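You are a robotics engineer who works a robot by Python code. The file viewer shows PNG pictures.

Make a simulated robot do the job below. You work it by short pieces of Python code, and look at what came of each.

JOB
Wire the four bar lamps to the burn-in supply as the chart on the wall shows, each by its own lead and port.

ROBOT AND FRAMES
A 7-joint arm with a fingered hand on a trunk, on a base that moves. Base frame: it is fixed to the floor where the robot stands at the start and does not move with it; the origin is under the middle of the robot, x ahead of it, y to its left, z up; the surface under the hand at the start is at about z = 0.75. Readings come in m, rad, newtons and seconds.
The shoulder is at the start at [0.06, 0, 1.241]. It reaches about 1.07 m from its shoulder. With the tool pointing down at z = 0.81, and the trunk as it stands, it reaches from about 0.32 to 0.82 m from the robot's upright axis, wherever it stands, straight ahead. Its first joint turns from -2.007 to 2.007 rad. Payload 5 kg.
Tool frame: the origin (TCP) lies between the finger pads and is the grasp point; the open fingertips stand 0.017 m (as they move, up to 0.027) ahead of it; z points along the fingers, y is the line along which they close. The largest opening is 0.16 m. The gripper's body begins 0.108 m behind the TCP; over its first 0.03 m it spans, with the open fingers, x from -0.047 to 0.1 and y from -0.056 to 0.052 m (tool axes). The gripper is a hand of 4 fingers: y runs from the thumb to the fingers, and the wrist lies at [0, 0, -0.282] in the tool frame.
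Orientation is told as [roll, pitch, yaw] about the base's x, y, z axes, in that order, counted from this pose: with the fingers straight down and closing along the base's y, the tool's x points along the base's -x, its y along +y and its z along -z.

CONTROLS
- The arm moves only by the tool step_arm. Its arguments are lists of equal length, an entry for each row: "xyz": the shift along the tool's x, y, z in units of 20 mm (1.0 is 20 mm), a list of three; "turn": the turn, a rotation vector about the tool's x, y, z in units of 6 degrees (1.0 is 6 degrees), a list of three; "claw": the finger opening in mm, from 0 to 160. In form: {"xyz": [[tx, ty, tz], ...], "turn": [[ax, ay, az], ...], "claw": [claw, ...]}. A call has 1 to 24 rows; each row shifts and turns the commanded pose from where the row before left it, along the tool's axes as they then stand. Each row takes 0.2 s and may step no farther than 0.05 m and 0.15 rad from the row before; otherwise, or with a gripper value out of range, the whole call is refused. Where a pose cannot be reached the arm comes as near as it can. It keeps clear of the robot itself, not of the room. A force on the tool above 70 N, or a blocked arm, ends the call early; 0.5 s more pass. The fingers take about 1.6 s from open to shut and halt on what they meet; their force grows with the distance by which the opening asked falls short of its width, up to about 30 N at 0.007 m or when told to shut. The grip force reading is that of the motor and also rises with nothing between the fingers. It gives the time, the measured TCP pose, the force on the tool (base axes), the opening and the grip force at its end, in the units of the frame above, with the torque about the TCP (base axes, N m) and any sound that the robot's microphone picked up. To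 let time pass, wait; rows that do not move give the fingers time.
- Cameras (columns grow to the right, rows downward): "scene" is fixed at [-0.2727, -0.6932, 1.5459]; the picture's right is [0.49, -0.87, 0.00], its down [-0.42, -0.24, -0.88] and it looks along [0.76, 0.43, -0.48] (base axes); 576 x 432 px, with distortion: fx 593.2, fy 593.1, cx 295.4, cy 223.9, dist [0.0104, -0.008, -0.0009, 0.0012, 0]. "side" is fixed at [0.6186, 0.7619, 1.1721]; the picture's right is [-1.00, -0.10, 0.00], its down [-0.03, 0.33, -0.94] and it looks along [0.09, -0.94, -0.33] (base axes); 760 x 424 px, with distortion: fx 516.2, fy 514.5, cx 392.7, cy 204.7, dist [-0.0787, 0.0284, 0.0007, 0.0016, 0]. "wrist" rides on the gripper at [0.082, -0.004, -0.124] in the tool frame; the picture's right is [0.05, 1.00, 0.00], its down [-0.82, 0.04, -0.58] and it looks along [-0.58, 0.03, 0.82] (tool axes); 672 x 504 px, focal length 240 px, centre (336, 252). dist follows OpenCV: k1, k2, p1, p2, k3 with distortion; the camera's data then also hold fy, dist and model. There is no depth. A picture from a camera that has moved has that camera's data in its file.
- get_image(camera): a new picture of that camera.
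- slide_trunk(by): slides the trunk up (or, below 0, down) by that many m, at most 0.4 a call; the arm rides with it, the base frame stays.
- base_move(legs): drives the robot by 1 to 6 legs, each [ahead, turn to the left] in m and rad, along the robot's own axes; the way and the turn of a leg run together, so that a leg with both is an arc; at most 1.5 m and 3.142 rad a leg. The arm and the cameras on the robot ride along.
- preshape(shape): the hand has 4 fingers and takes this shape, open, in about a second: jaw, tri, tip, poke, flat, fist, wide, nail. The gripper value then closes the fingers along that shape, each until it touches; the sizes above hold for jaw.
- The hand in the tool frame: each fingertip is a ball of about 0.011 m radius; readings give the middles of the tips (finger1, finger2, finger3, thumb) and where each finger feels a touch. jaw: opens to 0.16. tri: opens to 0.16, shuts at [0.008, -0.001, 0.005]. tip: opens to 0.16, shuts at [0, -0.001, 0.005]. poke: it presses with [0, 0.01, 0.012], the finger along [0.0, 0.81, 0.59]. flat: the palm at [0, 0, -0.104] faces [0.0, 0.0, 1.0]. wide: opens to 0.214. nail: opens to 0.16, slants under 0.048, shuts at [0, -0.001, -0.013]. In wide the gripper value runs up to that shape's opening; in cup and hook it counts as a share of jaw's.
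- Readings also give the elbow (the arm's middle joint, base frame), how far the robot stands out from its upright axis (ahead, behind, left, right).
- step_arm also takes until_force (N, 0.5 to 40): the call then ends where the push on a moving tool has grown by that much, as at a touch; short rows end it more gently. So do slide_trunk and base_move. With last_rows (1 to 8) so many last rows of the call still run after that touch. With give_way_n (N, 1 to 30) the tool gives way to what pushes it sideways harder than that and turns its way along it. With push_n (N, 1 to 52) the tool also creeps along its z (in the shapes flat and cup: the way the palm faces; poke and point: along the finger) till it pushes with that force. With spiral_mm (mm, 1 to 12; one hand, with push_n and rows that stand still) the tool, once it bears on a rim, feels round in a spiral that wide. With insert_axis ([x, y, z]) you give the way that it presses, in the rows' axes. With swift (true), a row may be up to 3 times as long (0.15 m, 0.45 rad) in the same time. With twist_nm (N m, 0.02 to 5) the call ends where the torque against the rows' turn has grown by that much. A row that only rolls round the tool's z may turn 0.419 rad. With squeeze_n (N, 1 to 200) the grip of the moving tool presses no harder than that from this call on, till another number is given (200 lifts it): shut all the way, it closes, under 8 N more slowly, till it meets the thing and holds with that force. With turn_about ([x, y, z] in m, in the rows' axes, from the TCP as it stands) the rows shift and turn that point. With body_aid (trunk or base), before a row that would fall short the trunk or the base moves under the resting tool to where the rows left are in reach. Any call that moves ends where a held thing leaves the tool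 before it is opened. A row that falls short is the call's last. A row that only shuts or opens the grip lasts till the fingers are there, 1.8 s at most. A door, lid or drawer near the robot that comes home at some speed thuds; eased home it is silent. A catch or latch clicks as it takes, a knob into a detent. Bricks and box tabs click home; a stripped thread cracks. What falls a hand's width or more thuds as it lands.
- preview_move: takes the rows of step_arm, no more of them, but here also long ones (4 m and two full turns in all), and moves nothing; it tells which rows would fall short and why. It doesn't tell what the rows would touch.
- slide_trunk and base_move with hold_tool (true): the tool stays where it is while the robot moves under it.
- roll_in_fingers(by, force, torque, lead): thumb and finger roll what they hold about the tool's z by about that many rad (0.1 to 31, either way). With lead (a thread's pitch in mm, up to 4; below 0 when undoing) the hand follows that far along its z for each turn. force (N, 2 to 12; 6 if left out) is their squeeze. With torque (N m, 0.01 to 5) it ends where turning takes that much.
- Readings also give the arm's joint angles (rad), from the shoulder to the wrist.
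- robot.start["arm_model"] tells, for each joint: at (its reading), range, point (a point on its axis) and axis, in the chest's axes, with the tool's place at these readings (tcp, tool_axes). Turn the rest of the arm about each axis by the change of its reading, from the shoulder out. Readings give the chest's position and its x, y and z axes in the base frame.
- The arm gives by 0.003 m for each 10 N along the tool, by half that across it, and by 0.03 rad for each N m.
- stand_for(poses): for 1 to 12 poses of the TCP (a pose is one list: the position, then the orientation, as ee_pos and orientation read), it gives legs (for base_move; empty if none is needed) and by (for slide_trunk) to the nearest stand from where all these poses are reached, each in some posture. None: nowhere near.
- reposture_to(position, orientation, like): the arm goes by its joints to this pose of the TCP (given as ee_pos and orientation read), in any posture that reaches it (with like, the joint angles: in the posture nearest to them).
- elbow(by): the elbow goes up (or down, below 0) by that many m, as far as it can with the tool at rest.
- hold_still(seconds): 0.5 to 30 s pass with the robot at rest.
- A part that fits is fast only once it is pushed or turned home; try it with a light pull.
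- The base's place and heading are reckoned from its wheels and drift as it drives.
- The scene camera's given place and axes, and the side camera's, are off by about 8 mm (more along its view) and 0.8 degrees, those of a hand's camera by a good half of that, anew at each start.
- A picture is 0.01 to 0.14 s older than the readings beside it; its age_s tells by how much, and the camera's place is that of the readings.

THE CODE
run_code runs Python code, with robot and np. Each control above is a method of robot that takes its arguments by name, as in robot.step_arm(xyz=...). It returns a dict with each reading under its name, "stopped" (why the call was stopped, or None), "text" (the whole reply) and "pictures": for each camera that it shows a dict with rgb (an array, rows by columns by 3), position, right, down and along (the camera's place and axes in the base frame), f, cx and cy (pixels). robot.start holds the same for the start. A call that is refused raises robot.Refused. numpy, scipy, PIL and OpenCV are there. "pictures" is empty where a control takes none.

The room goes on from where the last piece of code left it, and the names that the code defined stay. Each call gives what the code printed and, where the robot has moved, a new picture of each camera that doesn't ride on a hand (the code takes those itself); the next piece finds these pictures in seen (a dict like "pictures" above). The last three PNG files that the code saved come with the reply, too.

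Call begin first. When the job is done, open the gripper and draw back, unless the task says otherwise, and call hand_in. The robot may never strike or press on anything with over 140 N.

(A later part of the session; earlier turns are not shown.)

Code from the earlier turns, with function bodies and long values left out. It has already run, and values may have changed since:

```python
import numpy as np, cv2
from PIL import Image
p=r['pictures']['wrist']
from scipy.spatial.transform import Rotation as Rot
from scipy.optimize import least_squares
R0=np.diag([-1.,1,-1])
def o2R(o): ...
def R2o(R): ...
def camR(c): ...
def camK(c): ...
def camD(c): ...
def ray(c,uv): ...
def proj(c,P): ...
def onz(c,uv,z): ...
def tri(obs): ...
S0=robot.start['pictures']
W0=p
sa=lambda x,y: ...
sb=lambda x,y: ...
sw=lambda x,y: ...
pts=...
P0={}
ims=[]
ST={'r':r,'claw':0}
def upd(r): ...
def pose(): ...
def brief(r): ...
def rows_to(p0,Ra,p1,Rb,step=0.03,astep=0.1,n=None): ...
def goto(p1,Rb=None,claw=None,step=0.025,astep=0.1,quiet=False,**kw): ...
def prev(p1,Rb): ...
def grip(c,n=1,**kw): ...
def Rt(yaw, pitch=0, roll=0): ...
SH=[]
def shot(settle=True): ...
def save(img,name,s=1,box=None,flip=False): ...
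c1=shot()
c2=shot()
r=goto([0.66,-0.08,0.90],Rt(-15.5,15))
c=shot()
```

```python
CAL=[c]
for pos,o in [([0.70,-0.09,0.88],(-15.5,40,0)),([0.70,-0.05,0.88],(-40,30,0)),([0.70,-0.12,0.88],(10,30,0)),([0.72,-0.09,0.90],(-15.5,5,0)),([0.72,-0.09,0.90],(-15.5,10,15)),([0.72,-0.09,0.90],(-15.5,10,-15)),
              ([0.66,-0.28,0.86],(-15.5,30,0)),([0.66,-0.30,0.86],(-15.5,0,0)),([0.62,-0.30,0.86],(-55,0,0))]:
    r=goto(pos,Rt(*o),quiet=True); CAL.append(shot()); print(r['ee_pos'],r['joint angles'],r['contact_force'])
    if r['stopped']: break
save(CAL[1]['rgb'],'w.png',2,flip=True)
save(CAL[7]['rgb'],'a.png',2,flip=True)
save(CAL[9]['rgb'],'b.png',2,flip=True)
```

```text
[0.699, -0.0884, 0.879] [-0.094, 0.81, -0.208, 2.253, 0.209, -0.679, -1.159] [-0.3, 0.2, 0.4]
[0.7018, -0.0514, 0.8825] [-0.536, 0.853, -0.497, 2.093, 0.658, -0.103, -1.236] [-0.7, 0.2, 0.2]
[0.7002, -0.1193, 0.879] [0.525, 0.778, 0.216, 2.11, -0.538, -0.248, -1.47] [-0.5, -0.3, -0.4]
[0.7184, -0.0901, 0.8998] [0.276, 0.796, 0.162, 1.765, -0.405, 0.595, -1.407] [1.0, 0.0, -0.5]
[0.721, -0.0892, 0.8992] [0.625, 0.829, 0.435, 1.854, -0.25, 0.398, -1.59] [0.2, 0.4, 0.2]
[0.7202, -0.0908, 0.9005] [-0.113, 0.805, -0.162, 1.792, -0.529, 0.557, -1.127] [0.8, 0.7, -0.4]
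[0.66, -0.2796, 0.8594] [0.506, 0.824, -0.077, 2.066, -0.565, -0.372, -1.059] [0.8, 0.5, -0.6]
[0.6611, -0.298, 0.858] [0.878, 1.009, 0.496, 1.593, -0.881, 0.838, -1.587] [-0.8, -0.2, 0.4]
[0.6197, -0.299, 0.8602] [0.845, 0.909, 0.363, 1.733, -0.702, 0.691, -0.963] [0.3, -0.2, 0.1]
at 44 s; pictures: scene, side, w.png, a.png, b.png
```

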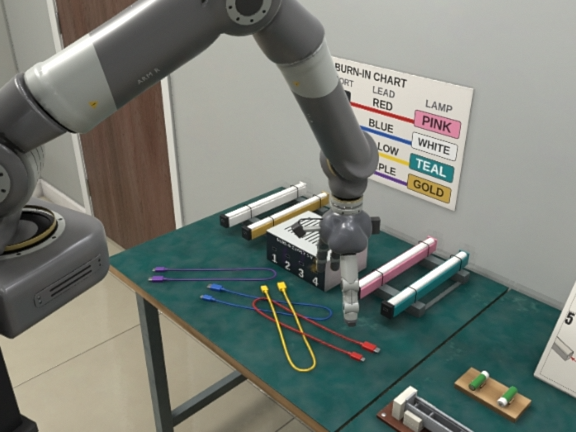

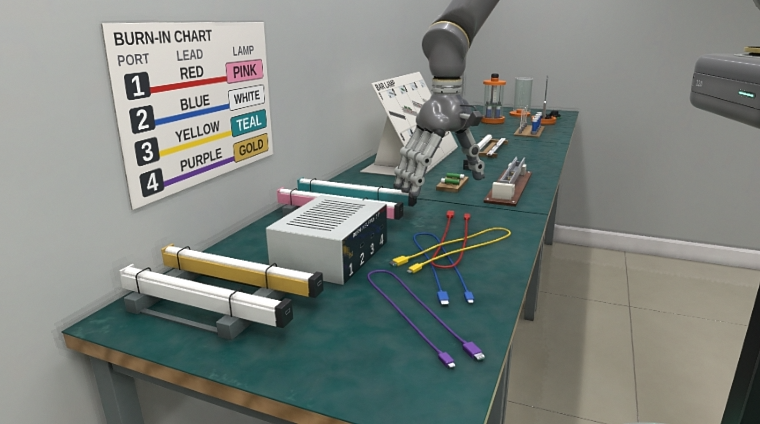

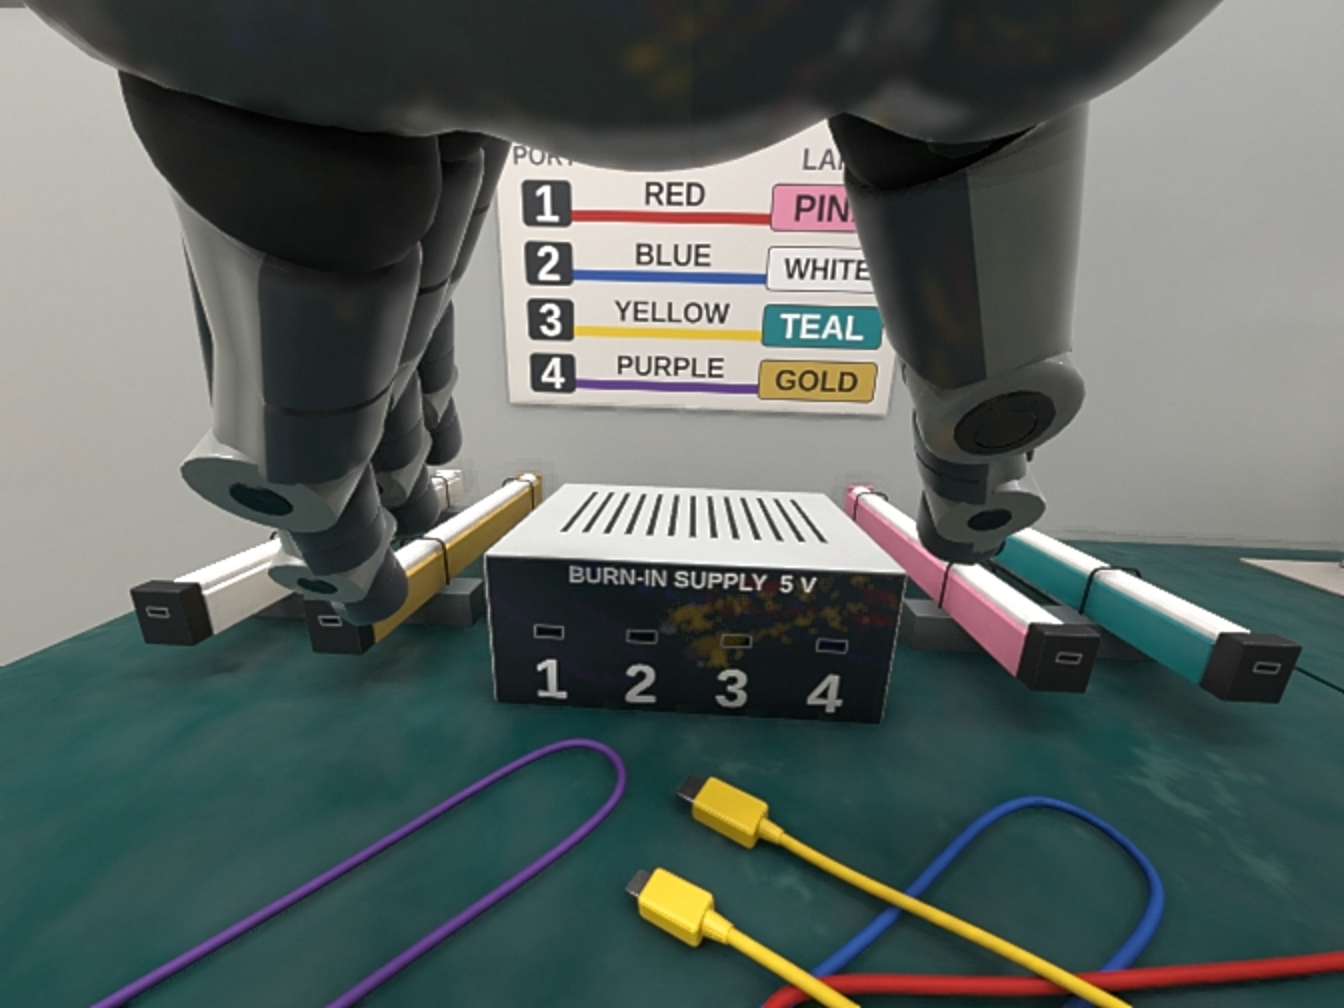

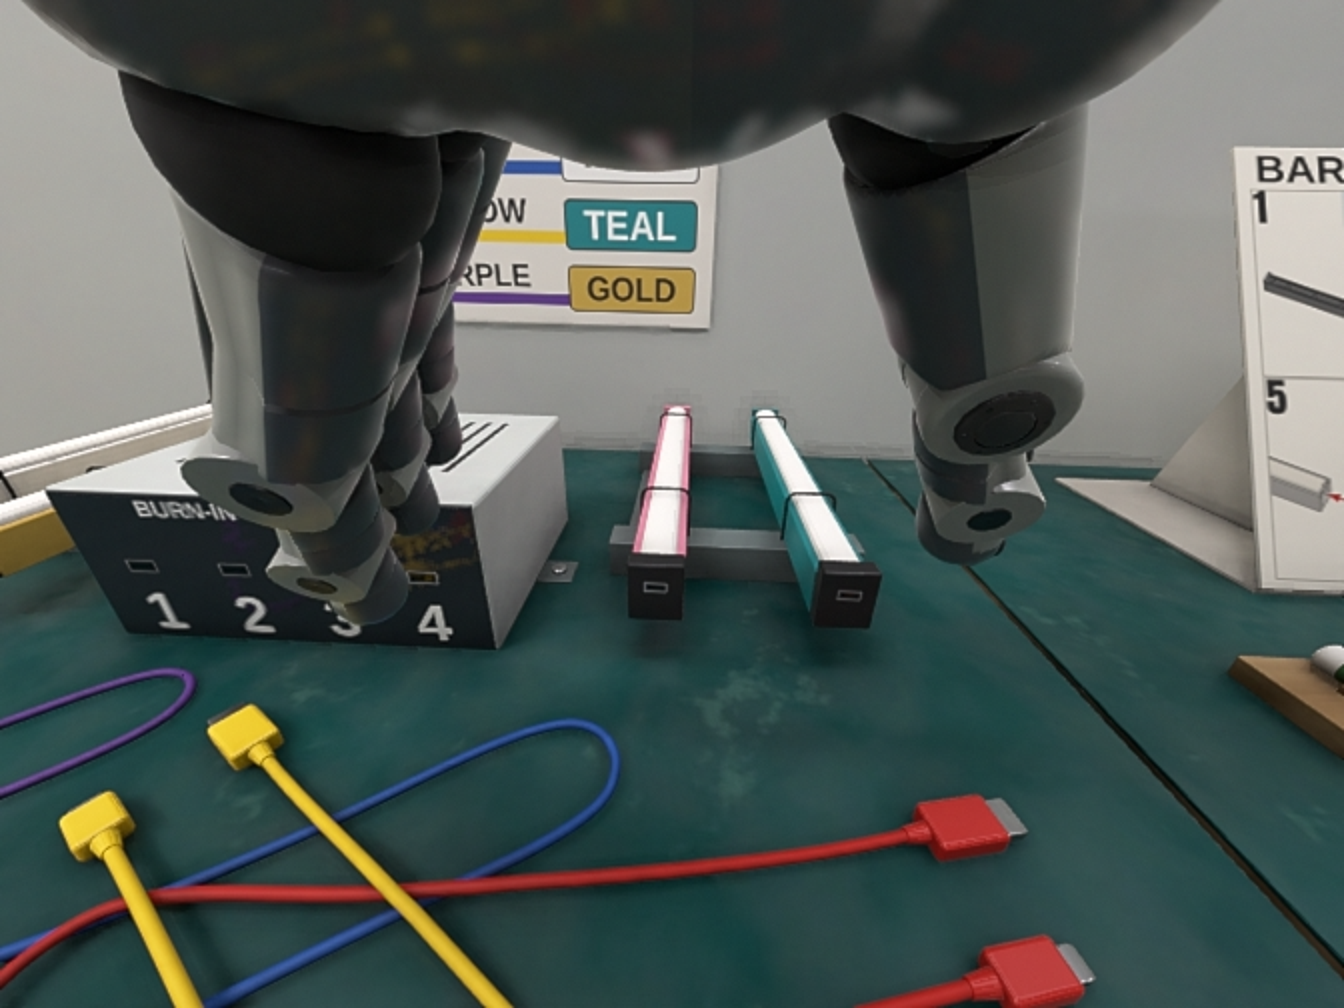

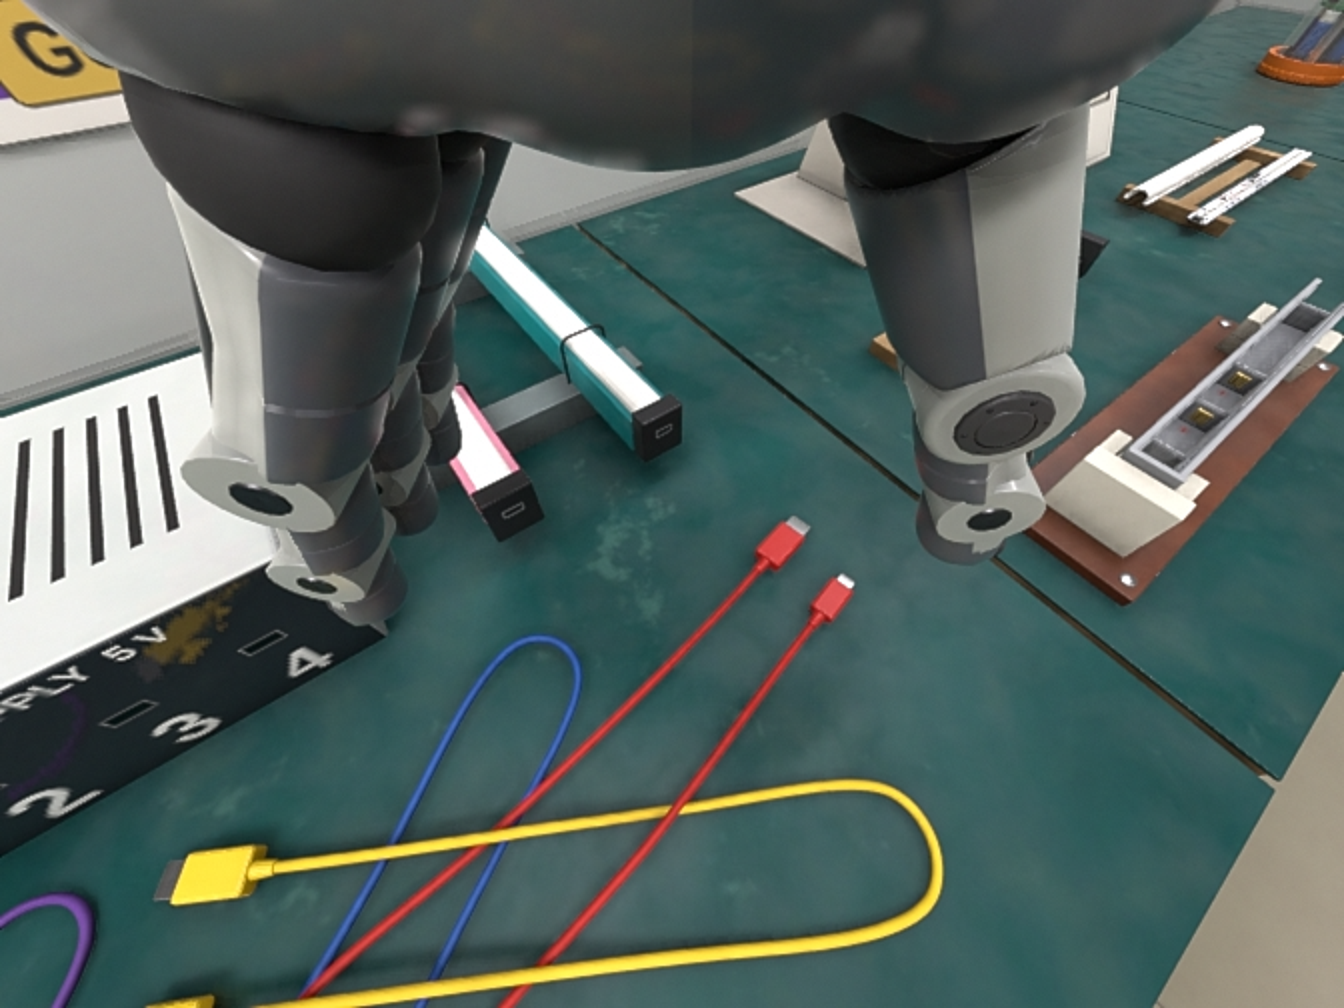

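```python
for pos,o in [([0.62,-0.10,0.88],(-15.5,0,0)),([0.68,0.03,0.88],(-15.5,0,0)),([0.76,0.12,0.86],(-15.5,30,0)),([0.76,0.12,0.86],(-15.5,0,0)),([0.72,0.12,0.86],(-45,15,0)),([0.72,0.10,0.86],(20,15,0)),([0.62,0.15,0.83],(20,0,0)),([0.62,0.15,0.80],(-55,0,0))]:
    r=goto(pos,Rt(*o),quiet=True); CAL.append(shot()); print(r['ee_pos'],r['joint angles'],r['contact_force'])
    if r['stopped']: break
save(CAL[12]['rgb'],'w.png',2,flip=True)
save(CAL[16]['rgb'],'a.png',2,flip=True)
save(CAL[17]['rgb'],'b.png',2,flip=True)
```

```text
[0.6153, -0.101, 0.8809] [0.625, 0.787, 0.483, 2.009, -0.876, 0.602, -1.073] [0.7, -0.8, -0.1]
[0.6837, 0.0307, 0.881] [0.342, 0.874, 0.506, 1.819, -0.871, 0.733, -0.909] [0.3, -0.2, -0.4]
[0.7563, 0.1174, 0.8596] [-0.398, 0.878, -0.094, 1.906, -1.953, 0.271, 0.827] [0.0, 0.3, 0.2]
[0.7637, 0.1202, 0.8591] [0.134, 1.065, 0.497, 1.457, -0.874, 0.918, -0.942] [0.8, 0.2, -1.4]
[0.7184, 0.1202, 0.8609] [-0.197, 0.881, 0.161, 1.759, -0.935, 0.599, 0.042] [0.0, 0.7, 0.4]
[0.7196, 0.1006, 0.8611] [0.215, 0.888, 0.445, 1.895, -1.159, 0.342, -0.958] [0.0, -0.2, 0.3]
[0.618, 0.1504, 0.8315] [0.133, 0.946, 0.529, 1.925, -1.086, 0.62, -1.025] [0.7, -0.8, -0.9]
[0.6234, 0.1487, 0.7995] [-0.082, 0.953, 0.264, 1.885, -0.728, 0.447, 0.091] [0.0, -0.2, 0.5]
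at 65 s; pictures: scene, side, w.png, a.png, b.png
```

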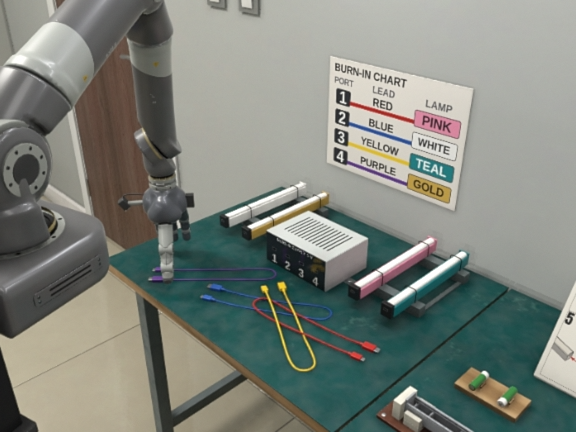

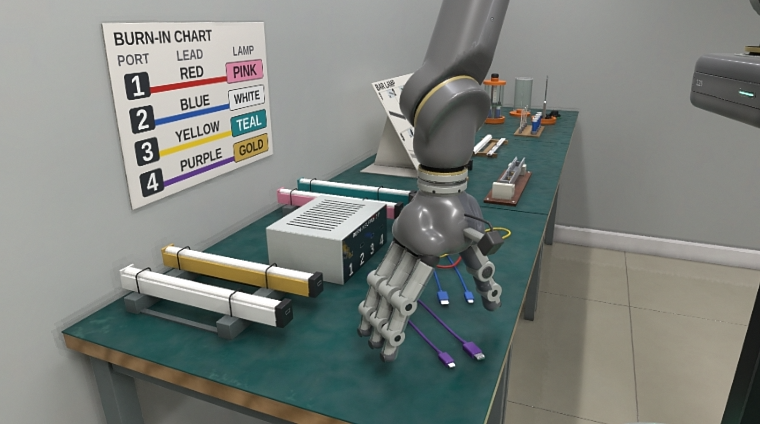

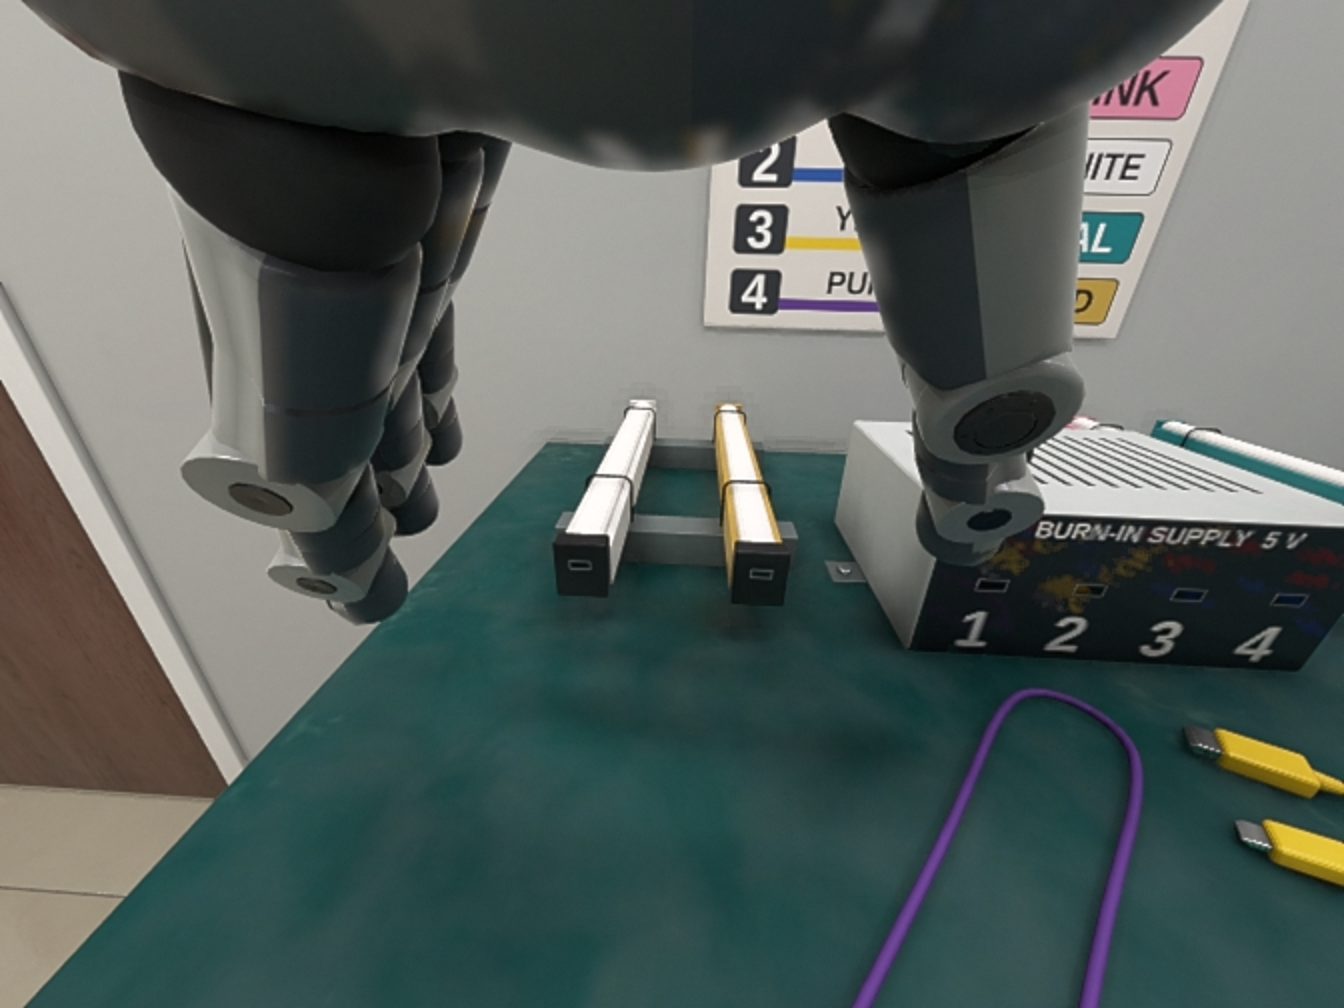

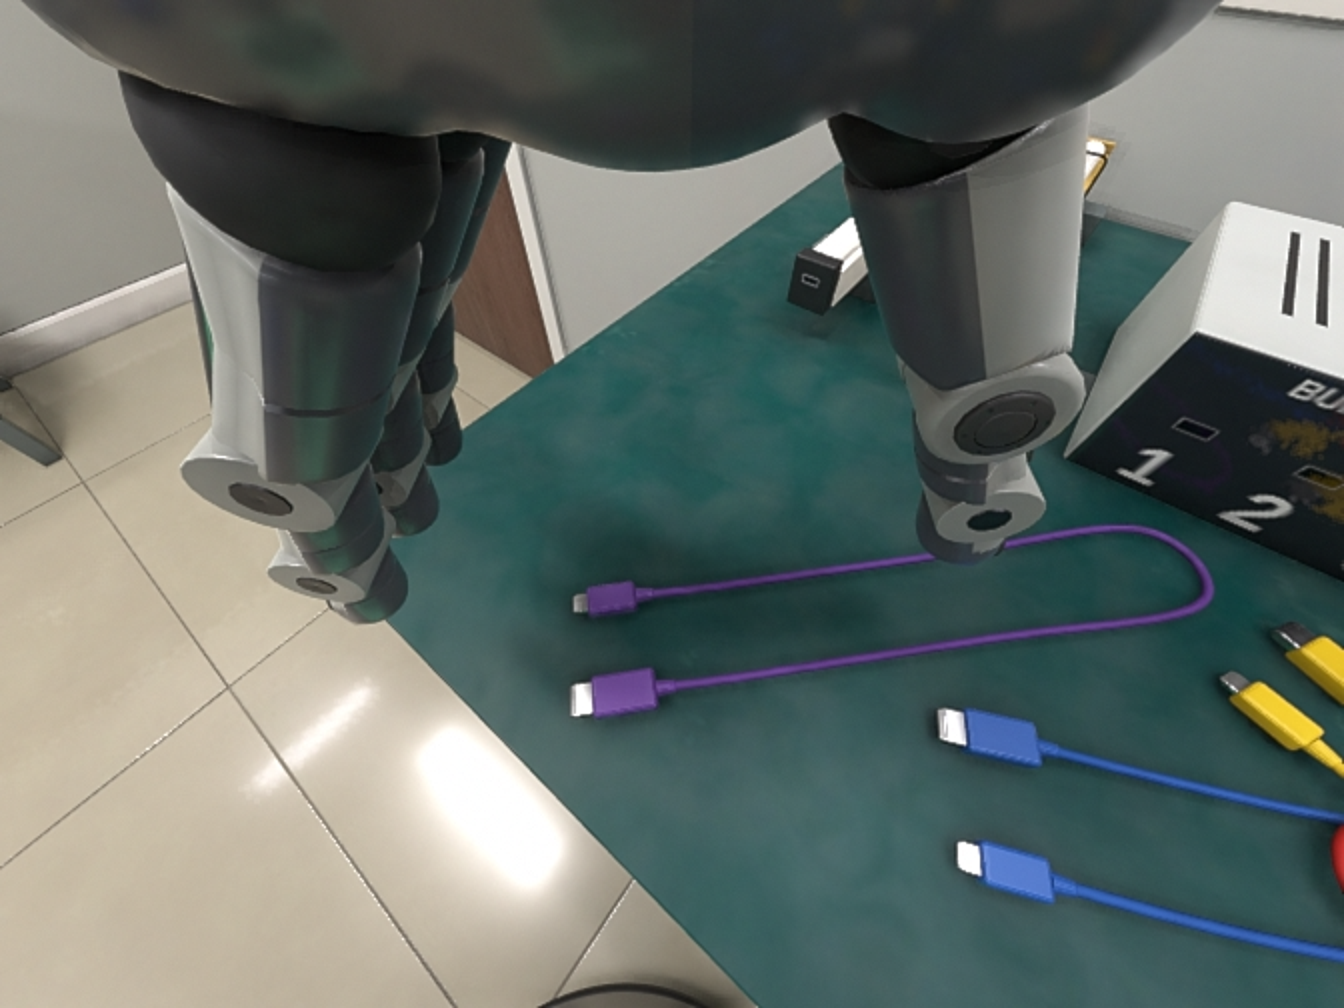

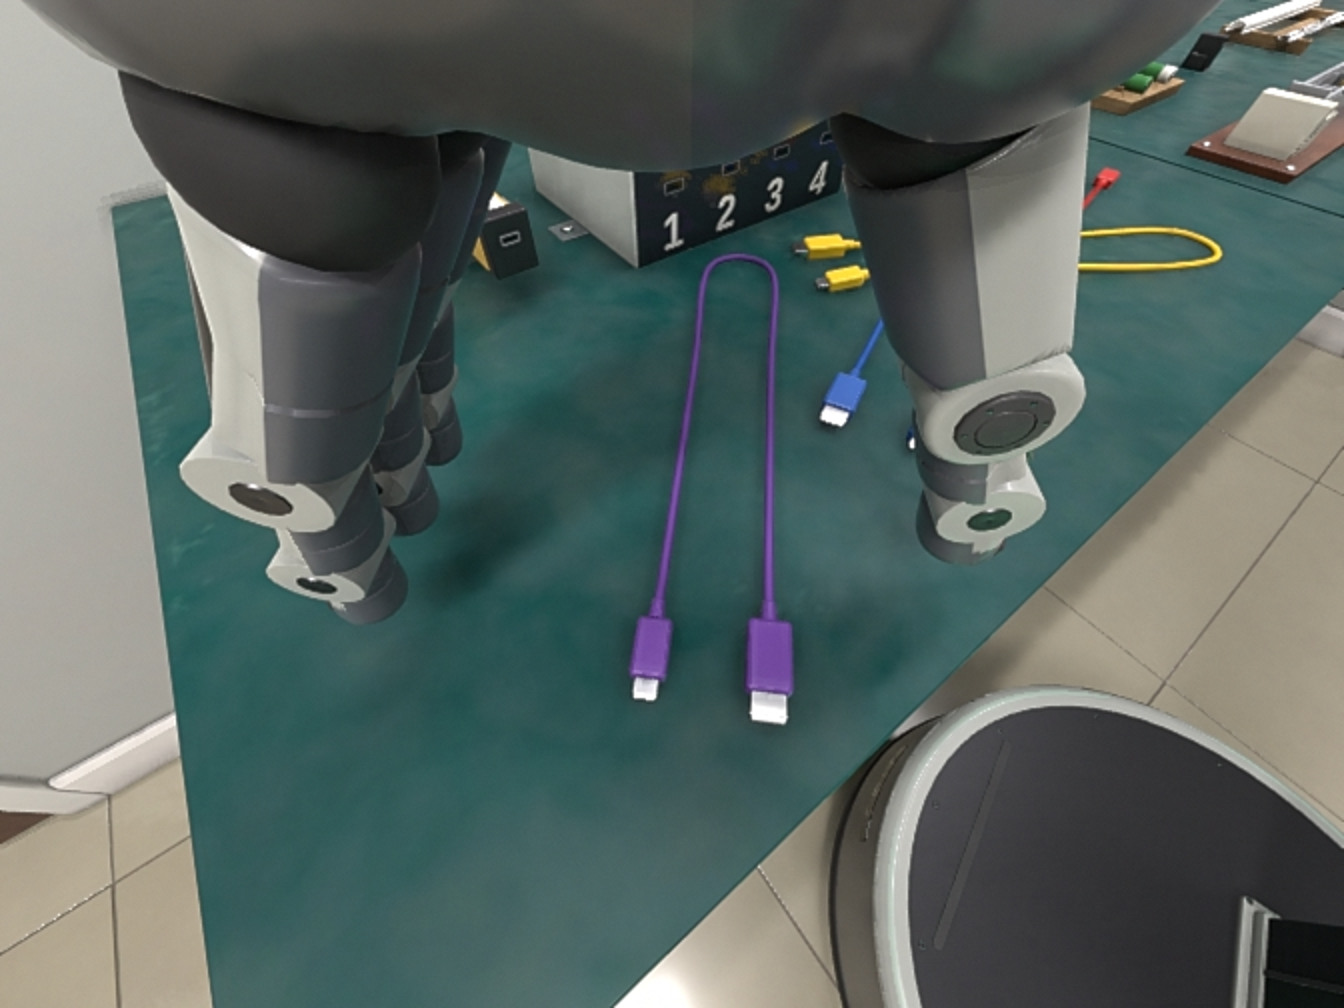

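```python
goto([0.62,0.12,0.88],Rt(-15.5,0),quiet=True)
for c in CAL:
    Rc=camR(c).T; print(c['id'],(c['R'].T@(c['position']-c['tcp'])*1000).round(2),np.degrees(Rot.from_matrix(c['R'].T@Rc).as_rotvec()).round(2),c['f'])
YAW=np.radians(-15.6)
U=np.array([np.cos(YAW),np.sin(YAW),0]);V=np.array([-np.sin(YAW),np.cos(YAW),0]);Z=np.array([0,0,1.])
def uvz(P): P=np.array(P); return np.array([P@U,P@V,P@Z]).T
def xyz(u,v,z): return u*U+v*V+z*Z
def rect(c,P,a,b,wa,wb,res,img=None):
    # picture of plane through P; columns along a, rows along b
    ia=np.arange(-int(wa/res/2),int(wa/res/2)+1)*res; ib=np.arange(-int(wb/res/2),int(wb/res/2)+1)*res
    G=P+ia[None,:,None]*a+ib[:,None,None]*b
    Q=(G-c['position'])@camR(c).T
    if 'dist' in c: uv=proj(c,G.reshape(-1,3)).reshape(G.shape[0],G.shape[1],2)
    else: uv=np.stack([c['f']*Q[...,0]/Q[...,2]+c['cx'],c['f']*Q[...,1]/Q[...,2]+c['cy']],-1)
    uv[Q[...,2]<=0]=-100
    return cv2.remap(c['rgb'] if img is None else img,uv[...,0].astype('f4'),uv[...,1].astype('f4'),cv2.INTER_CUBIC)
fl=lambda x,y:(671-((x+.5)/2-.5),503-((y+.5)/2-.5))
for nm,obs in dict(p1=[(0,576,524),(1,548,631),(7,142,566),(12,991,585),(16,1195,429),(17,673,186)],p4=[(0,797,535),(1,831,646),(9,263,642),(12,1289,600)],
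   teal=[(0,1132,551),(1,1267,667),(7,849,595),(9,663,431)],pink=[(1,1068,658),(7,655,587),(9,513,510)],white=[(1,157,612),(12,579,565),(16,810,280)],gold=[(1,329,621),(12,761,574),(17,510,239)]).items():
    P,e=tri([(CAL[i],fl(x,y)) for i,x,y in obs]);print(nm,P,uvz(P),e)
```

```text
2 [  82.61   -3.37 -123.19] [-28.08 -26.79  84.12] 240.5
3 [  81.05   -4.82 -123.55] [-28.29 -26.73  84.03] 240.5
4 [  82.63   -3.5  -123.28] [-28.18 -26.73  84.03] 240.5
5 [  83.91   -4.82 -123.05] [-28.18 -26.67  84.  ] 240.5
6 [  81.69   -3.56 -124.06] [-28.13 -26.68  84.17] 240.5
7 [  80.22   -5.49 -123.92] [-28.08 -26.62  84.03] 240.5
8 [  81.65   -3.51 -123.3 ] [-28.11 -26.63  84.1 ] 240.5
9 [  81.8    -6.69 -124.  ] [-28.06 -26.54  84.08] 240.5
10 [  82.29   -4.91 -124.66] [-28.07 -26.64  83.95] 240.5
11 [  81.67   -5.82 -123.95] [-28.09 -26.53  84.06] 240.5
12 [  79.     -4.65 -124.1 ] [-28.11 -26.75  84.04] 240.5
13 [  82.56   -4.91 -124.7 ] [-28.07 -26.79  84.11] 240.5
14 [  80.38   -3.09 -123.95] [-28.21 -26.58  84.04] 240.5
15 [  82.25   -5.03 -124.87] [-27.94 -26.61  84.18] 240.5
16 [  81.63   -4.39 -124.04] [-28.14 -26.78  83.99] 240.5
17 [  81.13   -3.47 -122.42] [-28.07 -26.76  84.  ] 240.5
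18 [  80.92   -4.4  -123.84] [-27.95 -26.91  84.05] 240.5
19 [  81.89   -4.76 -124.36] [-28.12 -26.76  83.98] 240.5
p1 [ 0.7817 -0.0484  0.7946] [0.766  0.1636 0.7946] [array([ 0.4, -0. ]), array([-0.1, -2.9]), array([ 0.7, -0.1]), array([-2.7, -2.3]), array([-5.2,  1.4]), array([3.7, 1. ])]
p4 [ 0.7457 -0.1835  0.7927] [0.7676 0.0238 0.7927] [array([-0.6, -0.1]), array([-0.6, -3.1]), array([6.7, 4. ]), array([-2.3, -2.6])]
teal [ 0.6865 -0.3733  0.7971] [ 0.7616 -0.1749  0.7971] [array([-2. , -1.1]), array([-2.5, -2.6]), array([-0.2, -0.1]), array([3.6, 2.2])]
pink [ 0.7106 -0.2888  0.7962] [ 0.7621 -0.0871  0.7962] [array([-3.6, -2.9]), array([-0.8, -0.8]), array([4.3, 1.8])]
white [0.8383 0.1471 0.7947] [0.7679 0.3671 0.7947] [array([ 0.6, -1.7]), array([ 0.4, -0.9]), array([-1.3,  2.2])]
gold [0.8098 0.0582 0.7962] [0.7643 0.2738 0.7962] [array([ 0.6, -2. ]), array([-3.1, -1.8]), array([4. , 2.6])]
at 67 s; pictures: scene, side
```

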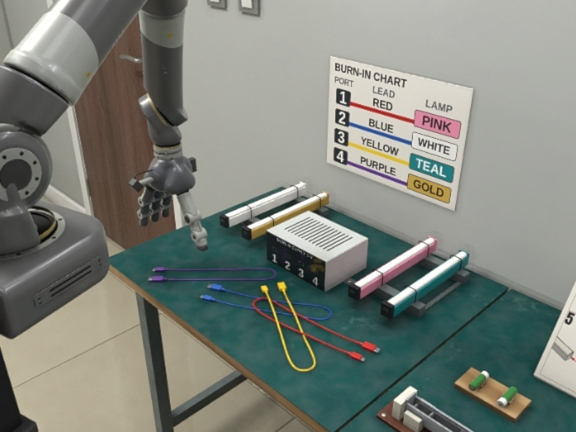

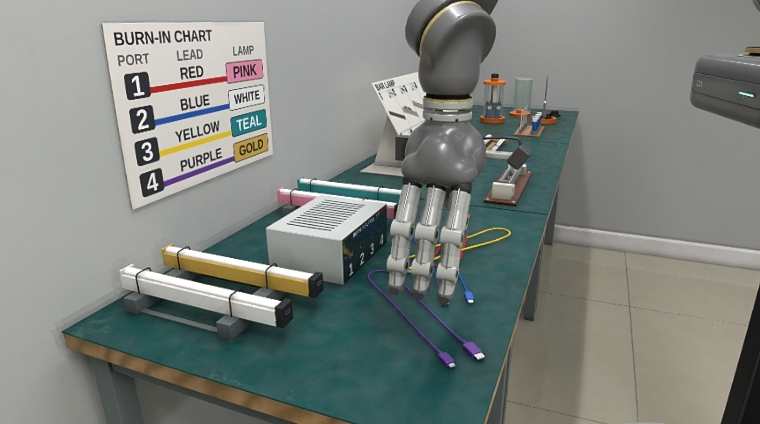

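```python
poly=np.array([fl(*p) for p in [(0,0),(1235,0),(1098,105),(1098,400),(1058,520),(1010,578),(908,578),(897,400),(832,200),(820,132),(700,182),(600,182),(520,152),(468,300),(475,460),(448,535),(420,615),(370,638),(315,622),(255,580),(262,540),(170,485),(192,400),(157,200),(108,75),(0,5)]])
MASK=np.full((504,672),255,np.uint8); cv2.fillPoly(MASK,[poly.round().astype(np.int32)],0)
sift=cv2.SIFT_create(contrastThreshold=0.012,edgeThreshold=8,enable_precise_upscale=True)
FE=[]
for c in CAL:
    g=cv2.cvtColor(c['rgb'],cv2.COLOR_RGB2GRAY); k,d=sift.detectAndCompute(g,MASK)
    d=np.sqrt(d/d.sum(1,keepdims=True)); FE.append((np.array([q.pt for q in k]),d,np.array([q.size for q in k])))
print([len(f[0]) for f in FE])
def dirs(c,uv):
    n=np.c_[(uv[:,0]-c['cx'])/c['f'],(uv[:,1]-c['cy'])/c['f'],np.ones(len(uv))]@camR(c); return n/np.linalg.norm(n,axis=1,keepdims=True)
par={}
def find(a):
    while par.setdefault(a,a)!=a: a=par[a]
    return a
nm=0
for i in range(len(CAL)):
  for j in range(i):
    di,dj=dirs(CAL[i],FE[i][0]),dirs(CAL[j],FE[j][0]); b=CAL[i]['position']-CAL[j]['position']; b=b/np.linalg.norm(b)
    n=np.cross(b,di); n/=np.linalg.norm(n,axis=1,keepdims=True)
    ep=np.abs(n@dj.T); D=np.sqrt(np.maximum(2-2*FE[i][1]@FE[j][1].T,0)); D[ep>0.05]=9
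    o=np.argsort(D,1)[:,:2]; rb=D.argmin(0)
    for a in range(len(di)):
        if D[a,o[a,0]]<0.38 and D[a,o[a,0]]<0.72*D[a,o[a,1]] and rb[o[a,0]]==a and FE[i][2][a]<14:
            par[find((i,a))]=find((j,o[a,0])); nm+=1
from collections import defaultdict
tr=defaultdict(list)
for k in list(par): tr[find(k)].append(k)
TR=[];PT=[]
for t in tr.values():
    if len(t)<3 or len(set(i for i,a in t))<len(t): continue
    P,e=tri([(CAL[i],FE[i][0][a]) for i,a in t])
    if np.abs(e).max()<10 and 0.3<P[0]<1.4 and 0.7<P[2]<1.4: TR.append([(i,FE[i][0][a]) for i,a in t]);PT.append(P)
print(nm,len(TR),sum(map(len,TR)),np.bincount([i for t in TR for i,_ in t]))
```

```text
[595, 691, 738, 664, 434, 585, 591, 530, 456, 596, 524, 455, 408, 375, 484, 386, 301, 333]
3542 286 1128 [114 128 110 111  89  94  89  68  23  24  57  50  71  10  33  22  18  17]
at 67 s; pictures: none, as the robot has not moved
```

```python
from scipy.sparse import lil_matrix
TC0=np.mean([c['R'].T@(c['position']-c['tcp']) for c in CAL],0)
RC0=Rot.from_matrix([c['R'].T@camR(c).T for c in CAL]).mean().as_matrix()
def BA(cams,TR,PT,src='cam',sp=0.0007,sr=0.002,spx=0.3,verbose=True,fitf=True):
    n=len(cams);m=len(TR)
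    ci=np.array([i for t in TR for i,_ in t]);pi=np.array([k for k,t in enumerate(TR) for _ in t]);ob=np.array([u for t in TR for _,u in t])
    if src=='cam':
        Rb=np.array([camR(c).T@RC0.T for c in cams]);pb=np.array([c['position'] for c in cams])-Rb@TC0
    else: Rb=np.array([c['R'] for c in cams]);pb=np.array([c['tcp'] for c in cams])
    def unpack(x):
        d=x[10:10+6*n].reshape(n,6);Rt_=Rot.from_rotvec(d[:,3:]).as_matrix()@Rb;pt=pb+d[:,:3]
        return d,Rt_,pt,Rt_@(RC0@Rot.from_rotvec(x[3:6]).as_matrix()),pt+Rt_@(TC0+x[:3]),x[10+6*n:].reshape(m,3)
    def res(x):
        d,Rt_,pt,Rc,pc,P=unpack(x);Q=np.einsum('kji,kj->ki',Rc[ci],P[pi]-pc[ci]);q=Q[:,:2]/Q[:,2:]
        q=q*(1+x[9]*(q**2).sum(1,keepdims=True))
        e=((240.5+x[6])*q+[335.5+x[7],251.5+x[8]]-ob)/spx
        e=e/(1+(e**2).sum(1,keepdims=True)/4)**0.25
        return np.r_[e.ravel(),(d/([sp]*3+[sr]*3)).ravel(),x[6:10]/([3,2,2,0.01] if fitf else [1e-3,1e-3,1e-3,1e-6])]
    x0=np.r_[np.zeros(10+6*n),np.ravel(PT)]
    S=lil_matrix((2*len(ob)+6*n+4,len(x0)),dtype=int)
    for k in range(len(ob)):
        S[2*k:2*k+2,:10]=1;S[2*k:2*k+2,10+6*ci[k]:16+6*ci[k]]=1;S[2*k:2*k+2,10+6*n+3*pi[k]:13+6*n+3*pi[k]]=1
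    for k in range(6*n):S[2*len(ob)+k,10+k]=1
    for k in range(4):S[2*len(ob)+6*n+k,6+k]=1
    from scipy.optimize._numdiff import approx_derivative,group_columns
    from scipy.sparse.linalg import spsolve
    import scipy.sparse as sps
    S=S.tocsr();g=group_columns(S);x=x0.copy();lam=1e-4
    for it in range(40):
        f=res(x);J=approx_derivative(res,x,method='2-point',abs_step=1e-7,f0=f,sparsity=(S,g));H=(J.T@J).tocsc()
        while True:
            dx=spsolve(H+lam*sps.diags(H.diagonal()).tocsc(),-J.T@f)
            if (res(x+dx)**2).sum()<(f**2).sum() or lam>1e3: break
            lam*=10
        x=x+dx;lam=max(lam/10,1e-10)
        if (f**2).sum()-(res(x)**2).sum()<0.01: break
    d,Rt_,pt,Rc,pc,P=unpack(x);e=res(x)[:2*len(ob)].reshape(-1,2)*spx
    if verbose: print(src,'cost',(res(x)**2).sum().round(1),'dt',x[:3]*1000,'dr',np.degrees(x[3:6]),'intr',x[6:10],'med px',np.median(np.linalg.norm(e,axis=1)).round(3),'pose rms mm',d[:,:3].std(0)*1000,'mrad',d[:,3:].std(0)*1000)
    return dict(x=x,d=d,Rc=Rc,pc=pc,P=P,e=e,pi=pi,ci=ci,Rt=Rt_,pt=pt)
B1=BA(CAL,TR,PT,'cam');B2=BA(CAL,TR,PT,'tcp')
print(B1['d']*1000);print(B2['d']*1000)
```

```text
cam cost 2328.1 dt [ 5.5001 -0.0466 -4.1172] dr [0.4052 0.0276 0.0801] intr [ 0.0392  0.0419  0.3644 -0.0001] med px 0.178 pose rms mm [0.6438 0.4931 0.6959] mrad [1.178  1.0973 1.2583]
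tcp cost 2342.3 dt [ 5.8316 -0.215  -4.3602] dr [0.3597 0.0277 0.0615] intr [ 0.0033  0.1201  0.2994 -0.0003] med px 0.178 pose rms mm [0.5623 0.5606 0.7875] mrad [1.174  1.5337 1.214 ]
[[ 0.0984  0.0242 -0.9301 -0.2235 -0.0505  0.347 ]
 [ 0.1866  0.0426 -0.7285 -0.6626 -0.487  -0.0317]
 [-0.3424 -0.1523 -1.2275 -0.7104  0.4165 -1.9561]
 [ 1.2406  0.2029  0.9682  1.724  -0.5879 -0.5963]
 [ 0.107  -0.1413 -0.0358 -0.4265 -0.9942  1.072 ]
 [-0.1636  0.7089  0.5162  1.1137  0.416   1.7174]
 [-0.3022 -0.4342  1.1925  0.213  -0.5212  0.7594]
 [ 0.0058  0.2072  0.4711 -1.2033 -1.9658  0.1495]
 [-0.0208 -0.0049 -0.6185 -0.1599  1.3731  1.0226]
 [ 0.4922 -0.3598  1.0868  1.0848 -1.8819 -0.1961]
 [-1.0999  0.0983 -0.1384 -0.9407  1.4072 -0.1908]
 [ 0.5618  0.1066 -0.2796  0.141   1.8751  1.645 ]
 [-1.5148 -1.573  -0.3388 -2.3461 -0.3274 -2.9955]
 [ 0.9896  0.4974 -0.504  -0.2416  1.2552  0.0985]
 [ 0.2108  0.248   0.7778  1.792   0.5756 -1.2192]
 [-0.7003 -0.237   0.1543  2.5598  1.1258 -1.4847]
 [ 0.2087  0.7499 -0.5228  1.0557 -1.0901  1.677 ]
 [ 0.0962  0.0633  0.1866  0.1925 -0.4742 -0.4581]]
[[-0.2897  1.0068 -1.6964 -0.3539 -0.2448 -1.2625]
 [ 1.0573 -0.2492  0.0556 -0.5637 -2.8259  1.435 ]
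 [ 0.0544  0.6737 -1.8476 -1.0958 -0.5915 -1.4081]
 [-0.1877  0.1274 -0.586   1.4362 -0.8324  0.8251]
 [ 0.133   0.8101  0.0906  0.7166 -1.0843 -0.7579]
 [ 0.7454 -0.3104  0.515   1.1655  1.0849  2.7718]
 [-0.2073  0.3068  0.2703  1.4319 -0.0184  0.0419]
 [-0.5738 -1.1146  0.4431 -0.6238  0.0336  0.2949]
 [-0.7898  0.3687 -0.1162 -0.2441  2.026   2.3272]
 [-0.3272 -0.278   1.0203  2.0407 -1.254  -0.4648]
 [ 1.2286 -0.7782 -0.0052 -1.6762 -0.1856 -0.0627]
 [-0.5552 -0.3912  0.4986 -1.1486  2.0319  0.1756]
 [-0.0797 -0.4339  0.4625 -1.0642 -0.2752 -0.8645]
 [-0.3521 -0.0546  0.1205 -0.2353  3.8526 -1.6809]
 [ 0.2576 -0.205   1.1458  0.3459  0.1683 -0.8292]
 [-0.4294  0.7212 -0.8446  2.2577  0.6101 -0.794 ]
 [ 0.6888  0.3017 -0.1341 -1.0437 -2.2697  1.1225]
 [-0.3188 -0.4546  0.6374 -0.9765 -0.7785  0.3631]]
at 67 s; pictures: none, as the robot has not moved
```

```python
def avgpose(c):
    Ra=camR(c).T@RC0.T; pa=c['position']-Ra@TC0
    return (pa+c['tcp'])/2,Rot.from_matrix([Ra,c['R']]).mean().as_matrix()
CALa=[]
for c in CAL:
    d=dict(c); d['tcp'],d['R']=avgpose(c); CALa.append(d)
B=BA(CALa,TR,PT,'tcp',sp=0.0005,sr=0.0012,spx=0.2)
def setcal(B):
    global TC,RC,INT
    TC=TC0+B['x'][:3];RC=RC0@Rot.from_rotvec(B['x'][3:6]).as_matrix();INT=(240.5+B['x'][6],335.5+B['x'][7],251.5+B['x'][8])
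setcal(B)
def mkcam(p,R,rgb):
    Rc=R@RC; return dict(rgb=rgb,position=p+R@TC,right=Rc[:,0],down=Rc[:,1],along=Rc[:,2],f=INT[0],cx=INT[1],cy=INT[2],tcp=p,R=R)
CC=[mkcam(B['pt'][i],B['Rt'][i],c['rgb']) for i,c in enumerate(CAL)]
Q=uvz(B['P'])
def plane(sel,ax):
    q=Q[sel];o=[i for i in range(3) if i!=ax];A=np.c_[np.ones(len(q)),q[:,o]-q[:,o].mean(0)]
    s=least_squares(lambda x:(A@x-q[:,ax])*1000,[np.median(q[:,ax]),0,0],loss='cauchy',f_scale=0.5); print(len(q),q[:,o].mean(0),s.x,np.median(np.abs(s.fun)))
plane((abs(Q[:,0]-0.765)<0.008)&(Q[:,1]>0)&(Q[:,1]<0.19)&(Q[:,2]<0.83),0)
plane((Q[:,0]>0.775)&(Q[:,0]<0.9)&(Q[:,1]>0)&(Q[:,1]<0.19)&(Q[:,2]>0.82),2)
plane((Q[:,0]>1.0)&(Q[:,2]>0.87),0)
print(np.sort(Q[Q[:,2]<0.77,2]))
```

```text
tcp cost 3811.0 dt [ 5.7231 -0.1592 -4.1153] dr [0.3772 0.0303 0.0696] intr [-0.0217  0.0663  0.2607 -0.0002] med px 0.161 pose rms mm [0.3787 0.3686 0.6562] mrad [0.9294 0.885  0.986 ]
60 [0.0968 0.7771] [0.7584 0.0014 0.0017] 0.40067651807068616
3 [0.8526 0.153 ] [ 0.8377 -0.0429 -0.2065] 4.440892098500626e-13
79 [0.1338 0.9462] [1.0949 0.0024 0.0007] 0.38207890377228715
[0.7006 0.745  0.746  0.7468 0.7483 0.7489 0.749  0.7492 0.7494 0.7494 0.7495 0.7495 0.7497 0.7497 0.7498 0.7498 0.7498 0.7499 0.7499 0.7499 0.75   0.75
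 0.75   0.7501 0.7501 0.7501 0.7501 0.7502 0.7502 0.7502 0.7503 0.7503 0.7503 0.7503 0.7504 0.7504 0.7504 0.7504 0.7505 0.7505 0.7505 0.7505 0.7505 0.7506
 0.7506 0.7506 0.7506 0.7506 0.7507 0.7507 0.7508 0.7508 0.7508 0.7509 0.7509 0.7514 0.7515 0.7518 0.7518 0.7519 0.7522 0.7523 0.7529 0.7533 0.7534 0.7535
 0.7536 0.754  0.7541 0.7542 0.7543 0.7547 0.7551 0.7552 0.7552 0.7553 0.7553 0.7556 0.7559 0.7561 0.7562 0.7568 0.7569 0.757  0.7571 0.7573 0.7575 0.7575
 0.7576 0.7576 0.7576 0.7576 0.7576 0.7577 0.7577 0.7583 0.7585 0.7586 0.7589 0.7589 0.7589 0.7592 0.7593 0.7593 0.7594 0.7595 0.7596 0.7597 0.7604 0.7606
 0.7609 0.761  0.7611 0.7613 0.7615 0.7615 0.7617 0.7619 0.7619 0.7619 0.7619 0.762  0.7623 0.7624 0.7626 0.7628 0.763  0.7631 0.7633 0.7633 0.7633 0.7633
 0.7634 0.7638 0.7639 0.7642 0.7645 0.7645 0.7648 0.765  0.7654 0.7666 0.7669 0.7669 0.767  0.7675 0.7694 0.7698]
at 67 s; pictures: none, as the robot has not moved
```

```python
def merge(cams,P,a,b,wa,wb,res,mask=MASK,pw=3):
    n=np.cross(a,b);num=0;den=0
    for c in cams:
        im=rect(c,P,a,b,wa,wb,res).astype(float);m=rect(c,P,a,b,wa,wb,res,img=mask)>250
        ia=np.arange(-int(wa/res/2),int(wa/res/2)+1)*res; ib=np.arange(-int(wb/res/2),int(wb/res/2)+1)*res
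        D=P+ia[None,:,None]*a+ib[:,None,None]*b-c['position'];dist=np.linalg.norm(D,axis=2)
        w=m*(np.abs(D@n)/dist**2*0.2)**pw+1e-12
        num=num+im*w[...,None];den=den+w
    return (num/den[...,None]).clip(0,255).astype(np.uint8)
F0=0.7584
im=merge(CC,xyz(F0,0.095,0.795),-V,-Z,0.22,0.1,0.00015)
save((255*(im/255.)**0.6).astype(np.uint8),'a.png')
ims=[merge(CC,xyz(F0,v,0.795),-V,-Z,0.05,0.05,0.00014,pw=6) for v in (0.365,0.275,-0.085,-0.175)]
save((255*(np.hstack(ims)/255.)**0.6).astype(np.uint8),'b.png');print(ims[0].shape,im.shape)
im=merge(CC,xyz(0.62,0.08,0.757),-V,-U,0.7,0.36,0.0005,pw=8);save(im,'w.png')
```

```text
(357, 357, 3) (667, 1467, 3)
at 67 s; pictures: a.png, b.png, w.png
```

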